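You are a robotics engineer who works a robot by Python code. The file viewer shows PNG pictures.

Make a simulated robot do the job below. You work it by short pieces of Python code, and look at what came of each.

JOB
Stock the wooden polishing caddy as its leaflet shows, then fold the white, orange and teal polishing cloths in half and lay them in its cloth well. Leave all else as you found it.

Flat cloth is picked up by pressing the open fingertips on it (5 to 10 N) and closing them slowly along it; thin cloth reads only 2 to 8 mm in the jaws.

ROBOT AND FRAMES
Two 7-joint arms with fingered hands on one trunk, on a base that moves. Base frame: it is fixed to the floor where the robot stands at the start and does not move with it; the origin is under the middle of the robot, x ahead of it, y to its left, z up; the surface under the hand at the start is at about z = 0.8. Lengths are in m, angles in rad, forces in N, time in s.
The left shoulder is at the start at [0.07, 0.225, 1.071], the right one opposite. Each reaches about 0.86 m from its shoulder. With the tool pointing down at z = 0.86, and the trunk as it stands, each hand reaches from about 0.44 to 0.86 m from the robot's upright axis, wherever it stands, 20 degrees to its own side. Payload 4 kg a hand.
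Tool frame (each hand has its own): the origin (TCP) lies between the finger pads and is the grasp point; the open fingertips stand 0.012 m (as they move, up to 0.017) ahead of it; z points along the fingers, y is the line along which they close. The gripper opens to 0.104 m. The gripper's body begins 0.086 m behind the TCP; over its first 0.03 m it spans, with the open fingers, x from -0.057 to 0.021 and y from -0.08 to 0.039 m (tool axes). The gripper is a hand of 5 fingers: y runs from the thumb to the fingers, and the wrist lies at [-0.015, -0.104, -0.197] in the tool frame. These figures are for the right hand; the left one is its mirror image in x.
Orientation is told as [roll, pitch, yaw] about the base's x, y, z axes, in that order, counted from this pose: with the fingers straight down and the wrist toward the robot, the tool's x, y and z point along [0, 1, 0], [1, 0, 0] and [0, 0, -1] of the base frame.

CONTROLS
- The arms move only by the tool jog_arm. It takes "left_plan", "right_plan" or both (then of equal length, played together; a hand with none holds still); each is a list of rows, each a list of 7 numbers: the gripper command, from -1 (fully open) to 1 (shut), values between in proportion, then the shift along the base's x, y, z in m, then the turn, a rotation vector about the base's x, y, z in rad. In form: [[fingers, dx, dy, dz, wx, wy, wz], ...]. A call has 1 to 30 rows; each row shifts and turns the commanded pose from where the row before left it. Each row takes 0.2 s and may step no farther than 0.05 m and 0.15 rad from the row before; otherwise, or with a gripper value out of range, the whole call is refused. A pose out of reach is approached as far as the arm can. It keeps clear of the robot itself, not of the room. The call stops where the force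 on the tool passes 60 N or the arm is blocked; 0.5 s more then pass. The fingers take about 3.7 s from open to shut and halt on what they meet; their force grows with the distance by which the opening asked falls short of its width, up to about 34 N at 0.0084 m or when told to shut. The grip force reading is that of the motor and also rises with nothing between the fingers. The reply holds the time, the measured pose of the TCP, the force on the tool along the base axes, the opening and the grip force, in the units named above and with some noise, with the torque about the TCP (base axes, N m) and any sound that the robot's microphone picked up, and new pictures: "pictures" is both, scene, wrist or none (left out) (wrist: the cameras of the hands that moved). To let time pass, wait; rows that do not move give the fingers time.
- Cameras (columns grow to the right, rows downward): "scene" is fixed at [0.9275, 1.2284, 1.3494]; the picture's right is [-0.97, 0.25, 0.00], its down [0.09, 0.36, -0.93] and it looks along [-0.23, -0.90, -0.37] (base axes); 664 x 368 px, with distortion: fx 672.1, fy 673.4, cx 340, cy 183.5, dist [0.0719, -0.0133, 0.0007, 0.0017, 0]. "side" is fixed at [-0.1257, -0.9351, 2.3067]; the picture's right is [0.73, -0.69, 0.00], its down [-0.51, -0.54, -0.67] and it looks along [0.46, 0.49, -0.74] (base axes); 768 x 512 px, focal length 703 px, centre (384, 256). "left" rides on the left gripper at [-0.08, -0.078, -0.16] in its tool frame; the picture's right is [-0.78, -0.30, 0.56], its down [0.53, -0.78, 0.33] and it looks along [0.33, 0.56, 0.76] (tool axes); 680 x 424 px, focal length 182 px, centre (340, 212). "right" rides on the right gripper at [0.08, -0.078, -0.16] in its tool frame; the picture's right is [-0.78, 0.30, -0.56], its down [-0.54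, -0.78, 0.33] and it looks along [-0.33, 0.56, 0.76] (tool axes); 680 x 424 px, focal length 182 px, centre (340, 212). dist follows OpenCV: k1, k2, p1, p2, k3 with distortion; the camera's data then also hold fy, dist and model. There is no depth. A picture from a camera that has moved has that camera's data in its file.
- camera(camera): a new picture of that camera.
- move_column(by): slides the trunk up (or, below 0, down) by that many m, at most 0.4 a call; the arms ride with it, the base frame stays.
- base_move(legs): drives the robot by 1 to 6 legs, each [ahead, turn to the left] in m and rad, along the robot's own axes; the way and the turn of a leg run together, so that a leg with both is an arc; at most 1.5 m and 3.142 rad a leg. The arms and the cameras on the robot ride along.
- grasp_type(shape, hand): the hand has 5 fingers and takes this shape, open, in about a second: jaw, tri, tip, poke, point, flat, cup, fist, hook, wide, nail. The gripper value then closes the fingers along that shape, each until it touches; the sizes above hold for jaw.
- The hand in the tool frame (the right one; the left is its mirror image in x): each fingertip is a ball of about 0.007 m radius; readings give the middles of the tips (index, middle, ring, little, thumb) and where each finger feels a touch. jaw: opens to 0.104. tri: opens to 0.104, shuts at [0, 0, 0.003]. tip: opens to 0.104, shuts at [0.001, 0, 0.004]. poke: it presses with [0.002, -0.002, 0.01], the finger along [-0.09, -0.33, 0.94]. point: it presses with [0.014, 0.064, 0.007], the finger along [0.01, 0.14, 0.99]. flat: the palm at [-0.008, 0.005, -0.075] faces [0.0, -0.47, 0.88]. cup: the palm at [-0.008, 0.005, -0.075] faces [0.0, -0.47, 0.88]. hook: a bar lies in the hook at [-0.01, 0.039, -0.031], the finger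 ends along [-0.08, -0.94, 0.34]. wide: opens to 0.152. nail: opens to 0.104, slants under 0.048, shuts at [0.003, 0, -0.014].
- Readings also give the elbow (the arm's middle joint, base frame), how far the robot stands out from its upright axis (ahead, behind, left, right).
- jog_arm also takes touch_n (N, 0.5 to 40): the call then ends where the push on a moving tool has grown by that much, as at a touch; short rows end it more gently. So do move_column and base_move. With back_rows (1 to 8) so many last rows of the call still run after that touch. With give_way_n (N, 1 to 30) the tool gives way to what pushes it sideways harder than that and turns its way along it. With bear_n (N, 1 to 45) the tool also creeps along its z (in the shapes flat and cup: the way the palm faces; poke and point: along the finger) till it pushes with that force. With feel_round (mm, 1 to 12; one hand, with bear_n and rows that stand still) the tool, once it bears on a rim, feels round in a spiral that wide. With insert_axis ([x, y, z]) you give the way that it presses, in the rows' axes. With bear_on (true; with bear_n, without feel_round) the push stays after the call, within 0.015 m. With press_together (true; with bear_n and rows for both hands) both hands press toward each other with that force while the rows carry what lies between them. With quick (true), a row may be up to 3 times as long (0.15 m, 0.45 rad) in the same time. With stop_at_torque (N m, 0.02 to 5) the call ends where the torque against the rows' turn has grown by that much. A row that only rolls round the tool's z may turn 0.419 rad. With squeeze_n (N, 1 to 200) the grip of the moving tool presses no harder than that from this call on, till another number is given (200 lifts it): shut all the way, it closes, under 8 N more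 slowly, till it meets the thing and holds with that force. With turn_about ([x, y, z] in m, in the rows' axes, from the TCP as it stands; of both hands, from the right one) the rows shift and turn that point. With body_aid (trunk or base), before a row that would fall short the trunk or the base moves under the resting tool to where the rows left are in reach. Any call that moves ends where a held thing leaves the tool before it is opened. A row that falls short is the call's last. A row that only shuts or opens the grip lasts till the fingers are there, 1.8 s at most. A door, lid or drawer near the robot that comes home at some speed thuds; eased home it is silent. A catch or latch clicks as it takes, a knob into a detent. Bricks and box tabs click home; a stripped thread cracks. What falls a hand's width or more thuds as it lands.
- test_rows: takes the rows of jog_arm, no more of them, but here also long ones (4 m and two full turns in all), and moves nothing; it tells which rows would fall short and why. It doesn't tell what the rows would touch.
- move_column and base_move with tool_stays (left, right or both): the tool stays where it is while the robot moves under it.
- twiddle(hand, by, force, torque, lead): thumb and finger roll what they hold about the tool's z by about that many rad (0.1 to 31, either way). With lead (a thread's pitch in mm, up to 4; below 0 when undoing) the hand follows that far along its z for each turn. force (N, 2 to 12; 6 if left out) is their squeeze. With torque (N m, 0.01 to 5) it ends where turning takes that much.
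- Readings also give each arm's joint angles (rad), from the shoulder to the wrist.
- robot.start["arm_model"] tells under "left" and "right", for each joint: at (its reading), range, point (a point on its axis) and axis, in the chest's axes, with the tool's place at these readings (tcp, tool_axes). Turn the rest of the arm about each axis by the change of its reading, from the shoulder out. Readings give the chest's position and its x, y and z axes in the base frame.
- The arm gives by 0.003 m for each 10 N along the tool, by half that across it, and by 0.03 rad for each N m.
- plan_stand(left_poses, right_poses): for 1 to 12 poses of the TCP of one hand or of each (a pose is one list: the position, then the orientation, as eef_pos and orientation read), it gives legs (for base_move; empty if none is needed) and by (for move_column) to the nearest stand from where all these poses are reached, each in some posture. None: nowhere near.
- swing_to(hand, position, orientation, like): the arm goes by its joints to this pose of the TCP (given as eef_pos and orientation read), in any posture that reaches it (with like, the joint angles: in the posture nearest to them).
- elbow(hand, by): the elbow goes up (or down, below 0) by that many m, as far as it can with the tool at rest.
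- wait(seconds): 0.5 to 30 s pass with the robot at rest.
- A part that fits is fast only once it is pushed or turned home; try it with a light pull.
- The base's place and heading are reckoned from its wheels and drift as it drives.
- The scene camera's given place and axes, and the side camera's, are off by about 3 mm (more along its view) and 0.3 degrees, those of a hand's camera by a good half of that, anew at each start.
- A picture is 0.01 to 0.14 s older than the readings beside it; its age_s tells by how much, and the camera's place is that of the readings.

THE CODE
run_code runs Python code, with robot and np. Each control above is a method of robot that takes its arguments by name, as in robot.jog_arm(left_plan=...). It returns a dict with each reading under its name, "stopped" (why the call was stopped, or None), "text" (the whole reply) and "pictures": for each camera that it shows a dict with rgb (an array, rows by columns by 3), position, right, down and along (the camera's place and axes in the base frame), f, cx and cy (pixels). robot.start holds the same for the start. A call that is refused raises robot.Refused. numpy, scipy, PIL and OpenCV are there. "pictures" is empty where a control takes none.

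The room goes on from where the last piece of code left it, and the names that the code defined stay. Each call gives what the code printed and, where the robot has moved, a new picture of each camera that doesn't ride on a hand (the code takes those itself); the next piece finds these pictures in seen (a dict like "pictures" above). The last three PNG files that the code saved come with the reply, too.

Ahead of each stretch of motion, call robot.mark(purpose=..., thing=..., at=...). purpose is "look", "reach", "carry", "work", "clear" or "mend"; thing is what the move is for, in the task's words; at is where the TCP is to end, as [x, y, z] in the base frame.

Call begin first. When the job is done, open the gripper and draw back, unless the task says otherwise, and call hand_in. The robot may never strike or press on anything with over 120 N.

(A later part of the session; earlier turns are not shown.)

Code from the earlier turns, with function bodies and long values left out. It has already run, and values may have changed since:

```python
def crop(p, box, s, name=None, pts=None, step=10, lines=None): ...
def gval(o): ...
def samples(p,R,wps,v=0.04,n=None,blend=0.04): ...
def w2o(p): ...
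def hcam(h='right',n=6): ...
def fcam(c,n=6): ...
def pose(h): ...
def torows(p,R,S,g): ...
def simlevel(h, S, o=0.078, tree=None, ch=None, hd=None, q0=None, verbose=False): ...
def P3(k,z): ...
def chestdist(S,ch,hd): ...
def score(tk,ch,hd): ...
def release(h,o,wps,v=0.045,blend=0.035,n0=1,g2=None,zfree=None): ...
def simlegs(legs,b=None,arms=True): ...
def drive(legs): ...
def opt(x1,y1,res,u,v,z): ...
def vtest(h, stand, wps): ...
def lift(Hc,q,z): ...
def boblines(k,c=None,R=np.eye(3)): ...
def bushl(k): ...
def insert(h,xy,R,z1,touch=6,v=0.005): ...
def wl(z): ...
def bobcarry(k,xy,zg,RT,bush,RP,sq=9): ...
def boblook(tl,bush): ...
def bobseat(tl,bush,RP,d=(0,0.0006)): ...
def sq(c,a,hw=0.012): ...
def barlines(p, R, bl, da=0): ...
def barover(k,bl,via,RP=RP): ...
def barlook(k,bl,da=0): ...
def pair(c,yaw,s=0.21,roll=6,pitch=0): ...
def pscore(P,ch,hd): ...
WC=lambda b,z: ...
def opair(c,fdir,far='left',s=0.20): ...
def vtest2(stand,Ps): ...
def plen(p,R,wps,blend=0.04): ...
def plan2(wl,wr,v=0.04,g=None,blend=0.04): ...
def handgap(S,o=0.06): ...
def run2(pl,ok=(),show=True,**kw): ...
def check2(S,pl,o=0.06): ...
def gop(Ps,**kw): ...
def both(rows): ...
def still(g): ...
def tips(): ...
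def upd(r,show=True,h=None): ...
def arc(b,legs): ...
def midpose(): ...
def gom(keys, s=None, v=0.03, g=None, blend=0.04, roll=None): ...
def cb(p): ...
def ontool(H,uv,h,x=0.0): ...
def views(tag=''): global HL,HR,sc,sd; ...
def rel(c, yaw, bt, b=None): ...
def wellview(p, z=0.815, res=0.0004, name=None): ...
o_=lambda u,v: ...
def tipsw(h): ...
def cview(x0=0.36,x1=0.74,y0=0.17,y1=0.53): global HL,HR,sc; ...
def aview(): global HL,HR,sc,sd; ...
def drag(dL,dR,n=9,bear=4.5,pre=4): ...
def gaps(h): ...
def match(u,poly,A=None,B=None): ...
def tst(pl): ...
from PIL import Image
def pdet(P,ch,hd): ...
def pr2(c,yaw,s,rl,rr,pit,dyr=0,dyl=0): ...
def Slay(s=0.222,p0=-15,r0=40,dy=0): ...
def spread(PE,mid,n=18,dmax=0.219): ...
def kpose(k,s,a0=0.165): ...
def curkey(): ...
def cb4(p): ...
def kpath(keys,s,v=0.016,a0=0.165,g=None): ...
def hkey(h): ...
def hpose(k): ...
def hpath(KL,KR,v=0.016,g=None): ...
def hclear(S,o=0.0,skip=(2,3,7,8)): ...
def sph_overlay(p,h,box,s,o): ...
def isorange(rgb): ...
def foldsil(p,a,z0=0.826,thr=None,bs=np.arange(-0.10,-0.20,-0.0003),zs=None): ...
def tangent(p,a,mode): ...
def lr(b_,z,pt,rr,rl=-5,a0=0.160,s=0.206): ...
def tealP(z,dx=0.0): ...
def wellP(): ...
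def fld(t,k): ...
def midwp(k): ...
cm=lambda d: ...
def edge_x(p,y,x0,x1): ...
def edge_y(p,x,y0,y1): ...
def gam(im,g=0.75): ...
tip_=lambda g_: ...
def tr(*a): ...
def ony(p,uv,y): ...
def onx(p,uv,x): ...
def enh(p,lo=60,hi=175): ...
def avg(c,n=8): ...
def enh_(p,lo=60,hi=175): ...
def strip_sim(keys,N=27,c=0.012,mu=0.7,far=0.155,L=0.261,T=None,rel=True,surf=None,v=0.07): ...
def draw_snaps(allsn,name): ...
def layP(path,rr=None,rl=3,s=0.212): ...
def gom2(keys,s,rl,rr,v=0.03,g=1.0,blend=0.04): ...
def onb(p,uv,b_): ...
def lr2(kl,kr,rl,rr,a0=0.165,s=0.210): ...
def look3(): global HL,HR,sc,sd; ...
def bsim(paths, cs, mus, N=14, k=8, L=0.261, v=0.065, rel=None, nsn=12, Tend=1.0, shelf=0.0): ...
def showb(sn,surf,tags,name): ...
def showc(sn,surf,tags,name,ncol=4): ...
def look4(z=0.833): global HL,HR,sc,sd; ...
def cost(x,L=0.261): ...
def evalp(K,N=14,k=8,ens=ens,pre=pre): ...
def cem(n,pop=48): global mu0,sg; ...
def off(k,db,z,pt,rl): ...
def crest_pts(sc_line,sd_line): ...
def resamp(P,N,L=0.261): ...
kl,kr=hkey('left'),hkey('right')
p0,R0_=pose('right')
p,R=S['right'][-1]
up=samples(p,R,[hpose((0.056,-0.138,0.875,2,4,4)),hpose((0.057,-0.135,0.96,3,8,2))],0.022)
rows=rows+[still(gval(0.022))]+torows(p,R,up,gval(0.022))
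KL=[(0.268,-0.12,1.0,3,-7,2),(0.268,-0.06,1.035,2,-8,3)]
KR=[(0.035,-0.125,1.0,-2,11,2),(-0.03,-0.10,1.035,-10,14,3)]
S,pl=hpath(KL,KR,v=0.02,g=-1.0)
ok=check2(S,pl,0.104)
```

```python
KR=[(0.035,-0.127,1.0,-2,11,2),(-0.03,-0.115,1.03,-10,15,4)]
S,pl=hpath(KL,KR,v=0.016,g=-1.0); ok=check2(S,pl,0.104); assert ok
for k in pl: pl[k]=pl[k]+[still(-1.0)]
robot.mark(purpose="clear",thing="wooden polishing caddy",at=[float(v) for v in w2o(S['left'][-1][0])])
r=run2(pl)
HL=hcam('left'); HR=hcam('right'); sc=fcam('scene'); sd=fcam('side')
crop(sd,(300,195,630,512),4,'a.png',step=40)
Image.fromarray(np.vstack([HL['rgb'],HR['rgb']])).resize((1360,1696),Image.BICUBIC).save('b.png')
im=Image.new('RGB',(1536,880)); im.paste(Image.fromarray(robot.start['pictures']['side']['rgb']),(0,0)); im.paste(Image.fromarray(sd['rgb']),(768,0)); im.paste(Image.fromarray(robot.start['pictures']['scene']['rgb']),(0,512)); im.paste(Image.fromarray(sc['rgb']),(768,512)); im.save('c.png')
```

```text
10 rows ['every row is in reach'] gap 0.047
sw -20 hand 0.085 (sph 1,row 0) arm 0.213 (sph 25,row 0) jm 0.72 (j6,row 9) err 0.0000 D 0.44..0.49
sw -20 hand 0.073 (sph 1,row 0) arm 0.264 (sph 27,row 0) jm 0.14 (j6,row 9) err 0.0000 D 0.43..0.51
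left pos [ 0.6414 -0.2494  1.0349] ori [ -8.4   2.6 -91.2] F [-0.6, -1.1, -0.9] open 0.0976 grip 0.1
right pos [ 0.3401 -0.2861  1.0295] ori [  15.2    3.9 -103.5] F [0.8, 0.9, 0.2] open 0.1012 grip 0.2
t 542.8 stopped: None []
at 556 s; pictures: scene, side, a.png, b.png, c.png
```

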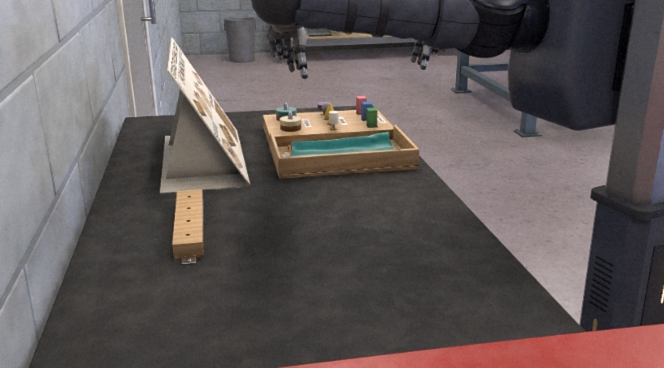

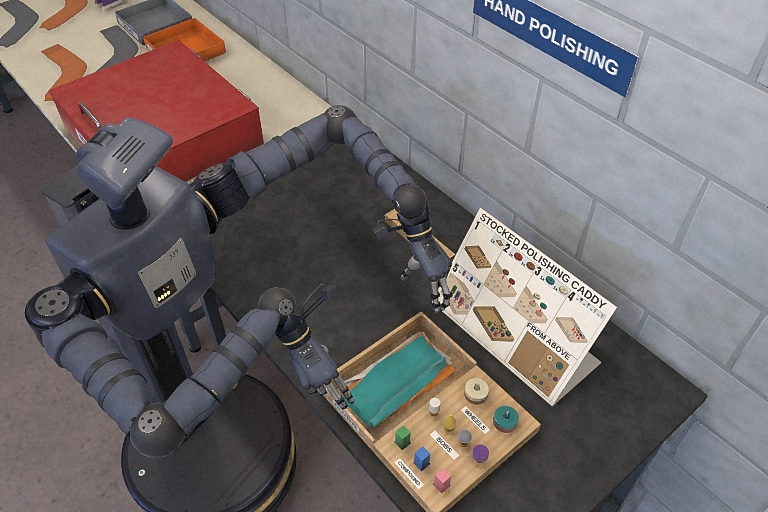

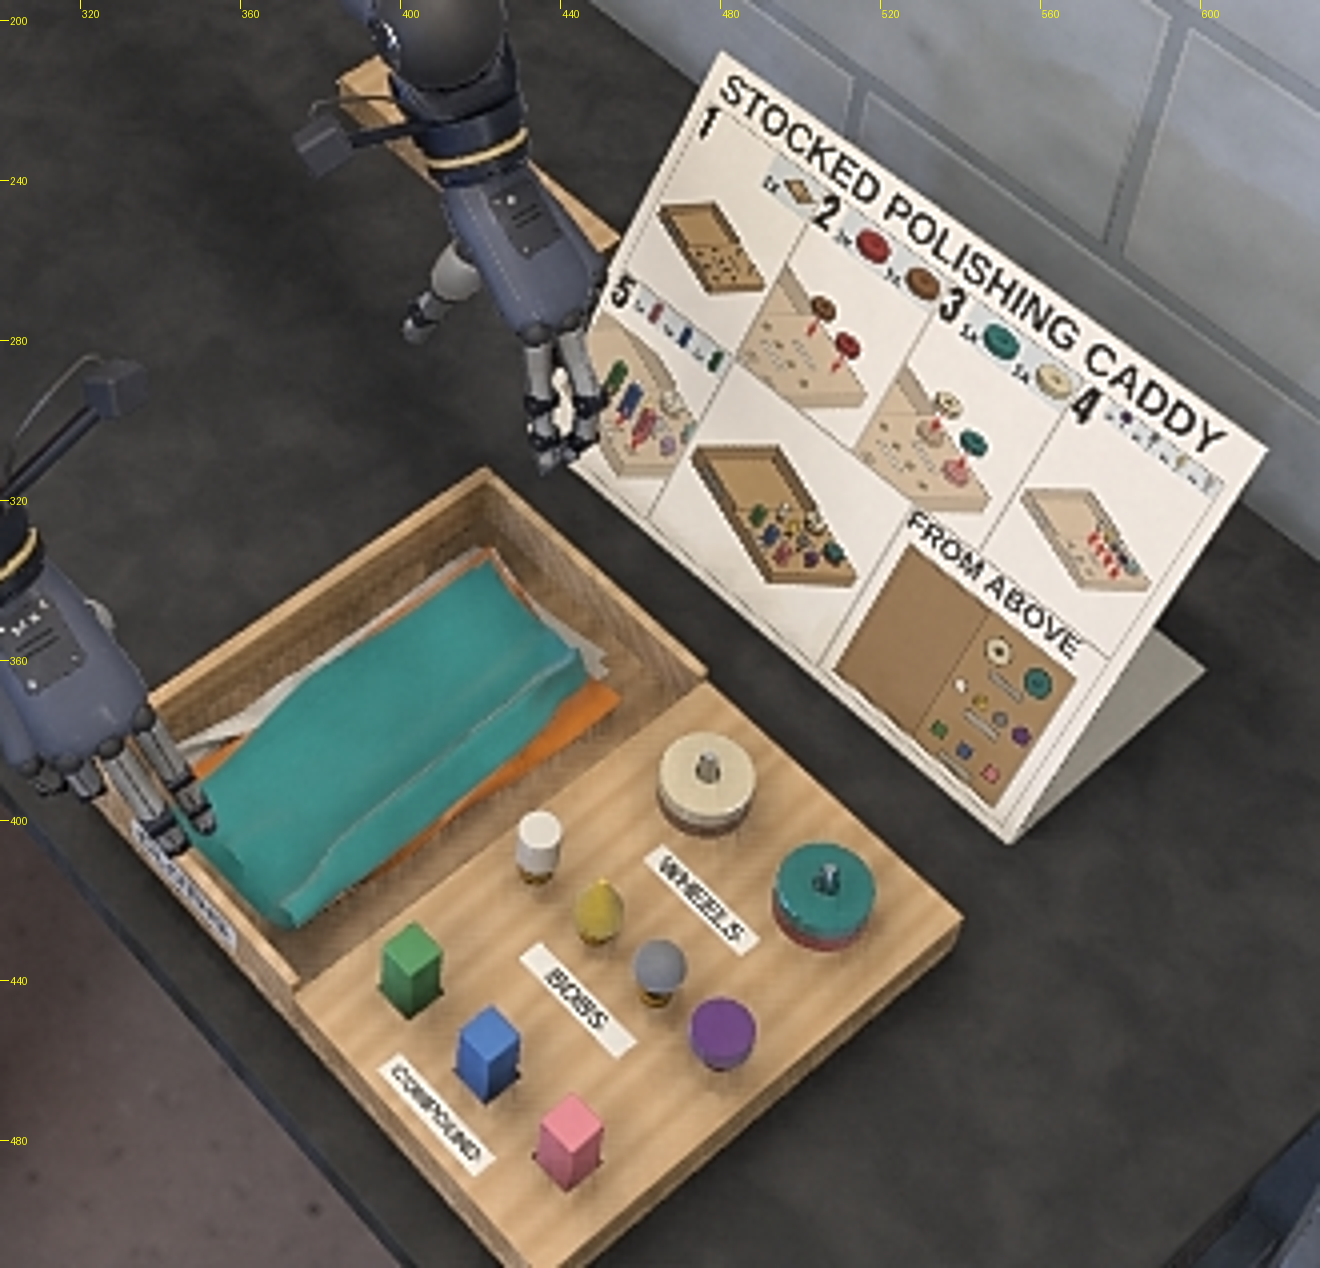

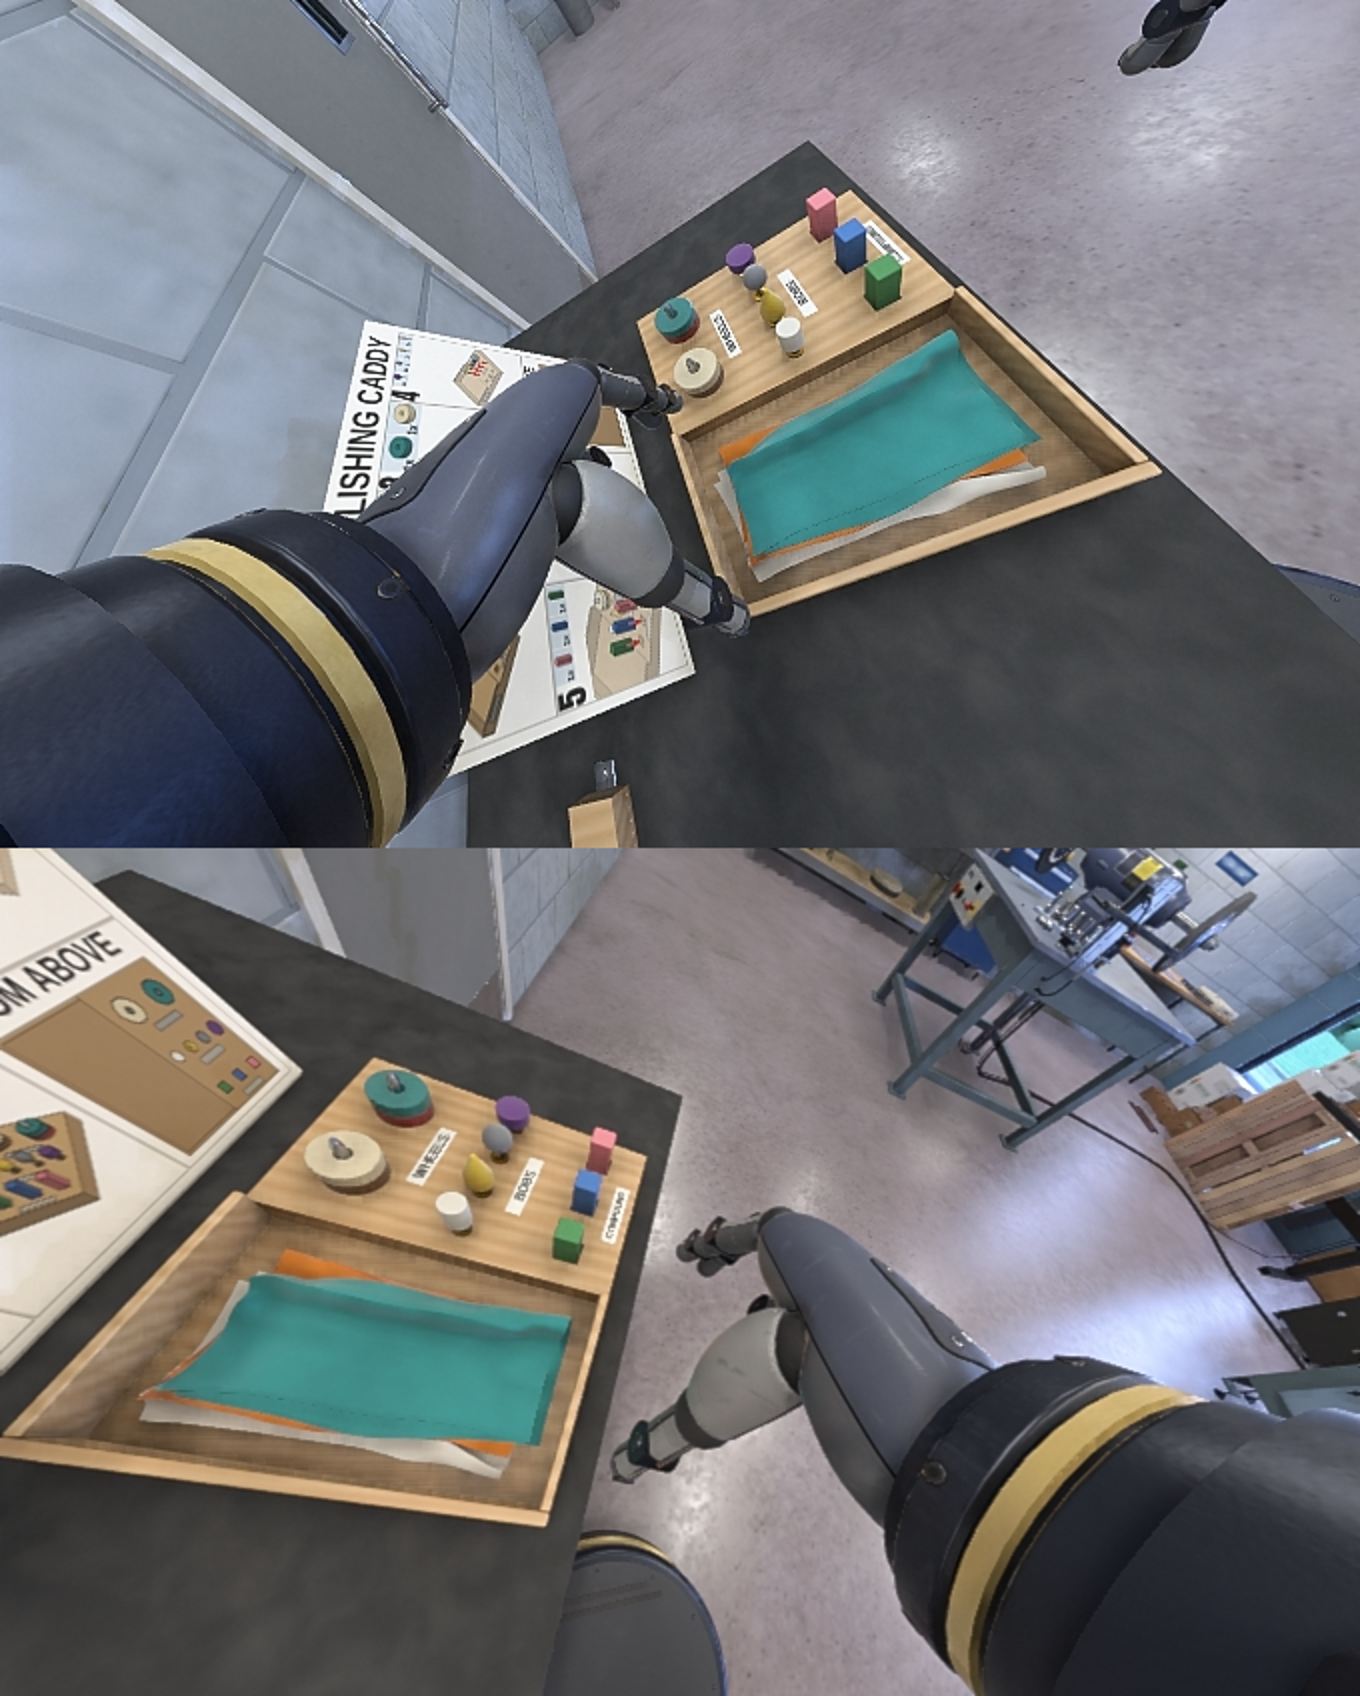

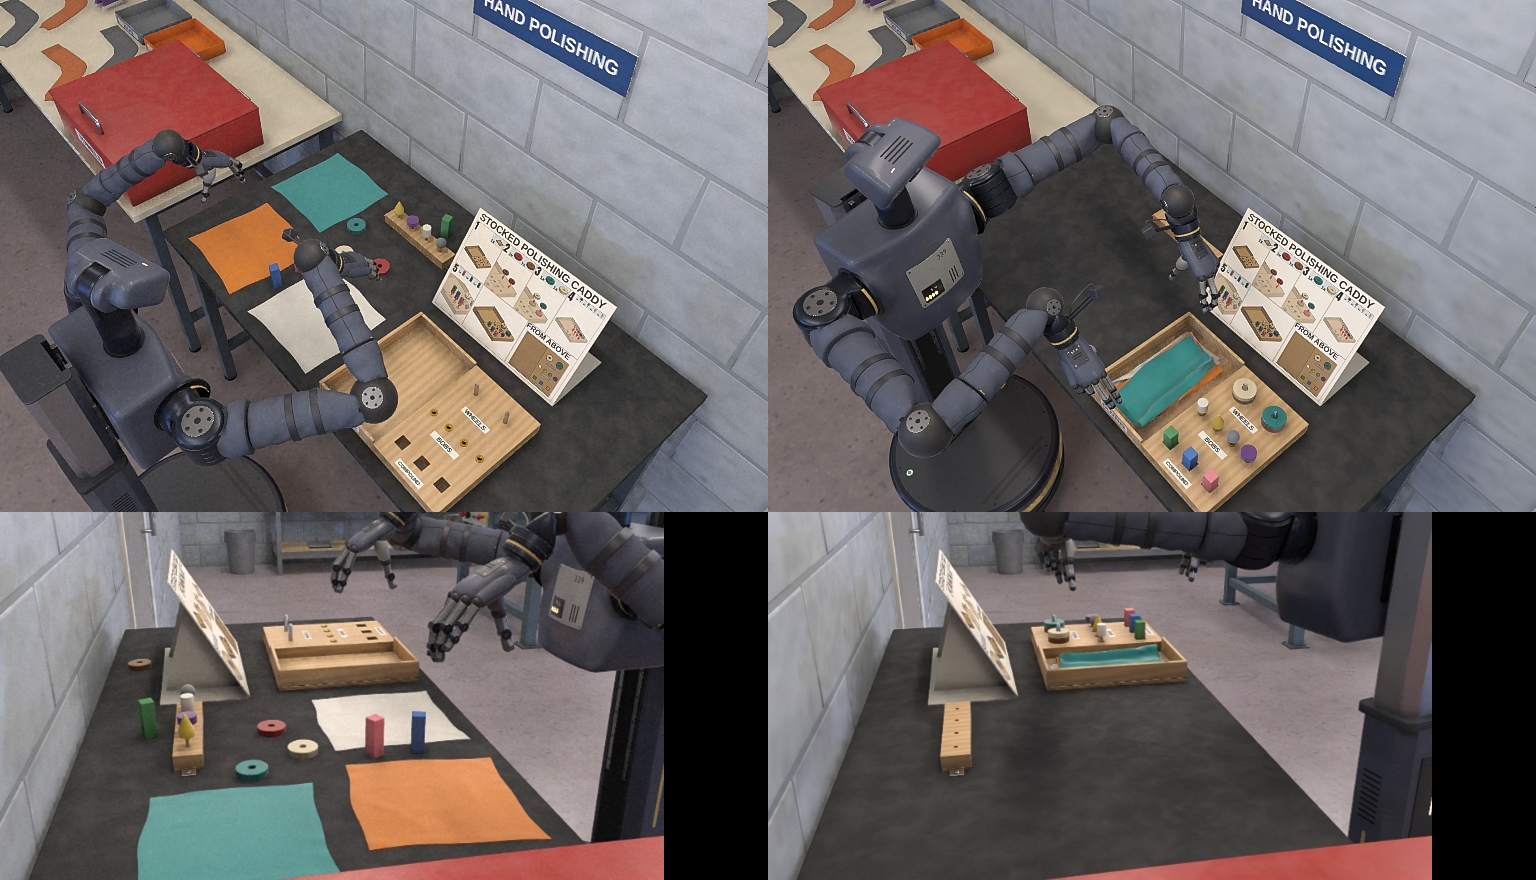

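Request:
hand_in()

```text
Handed in.
```

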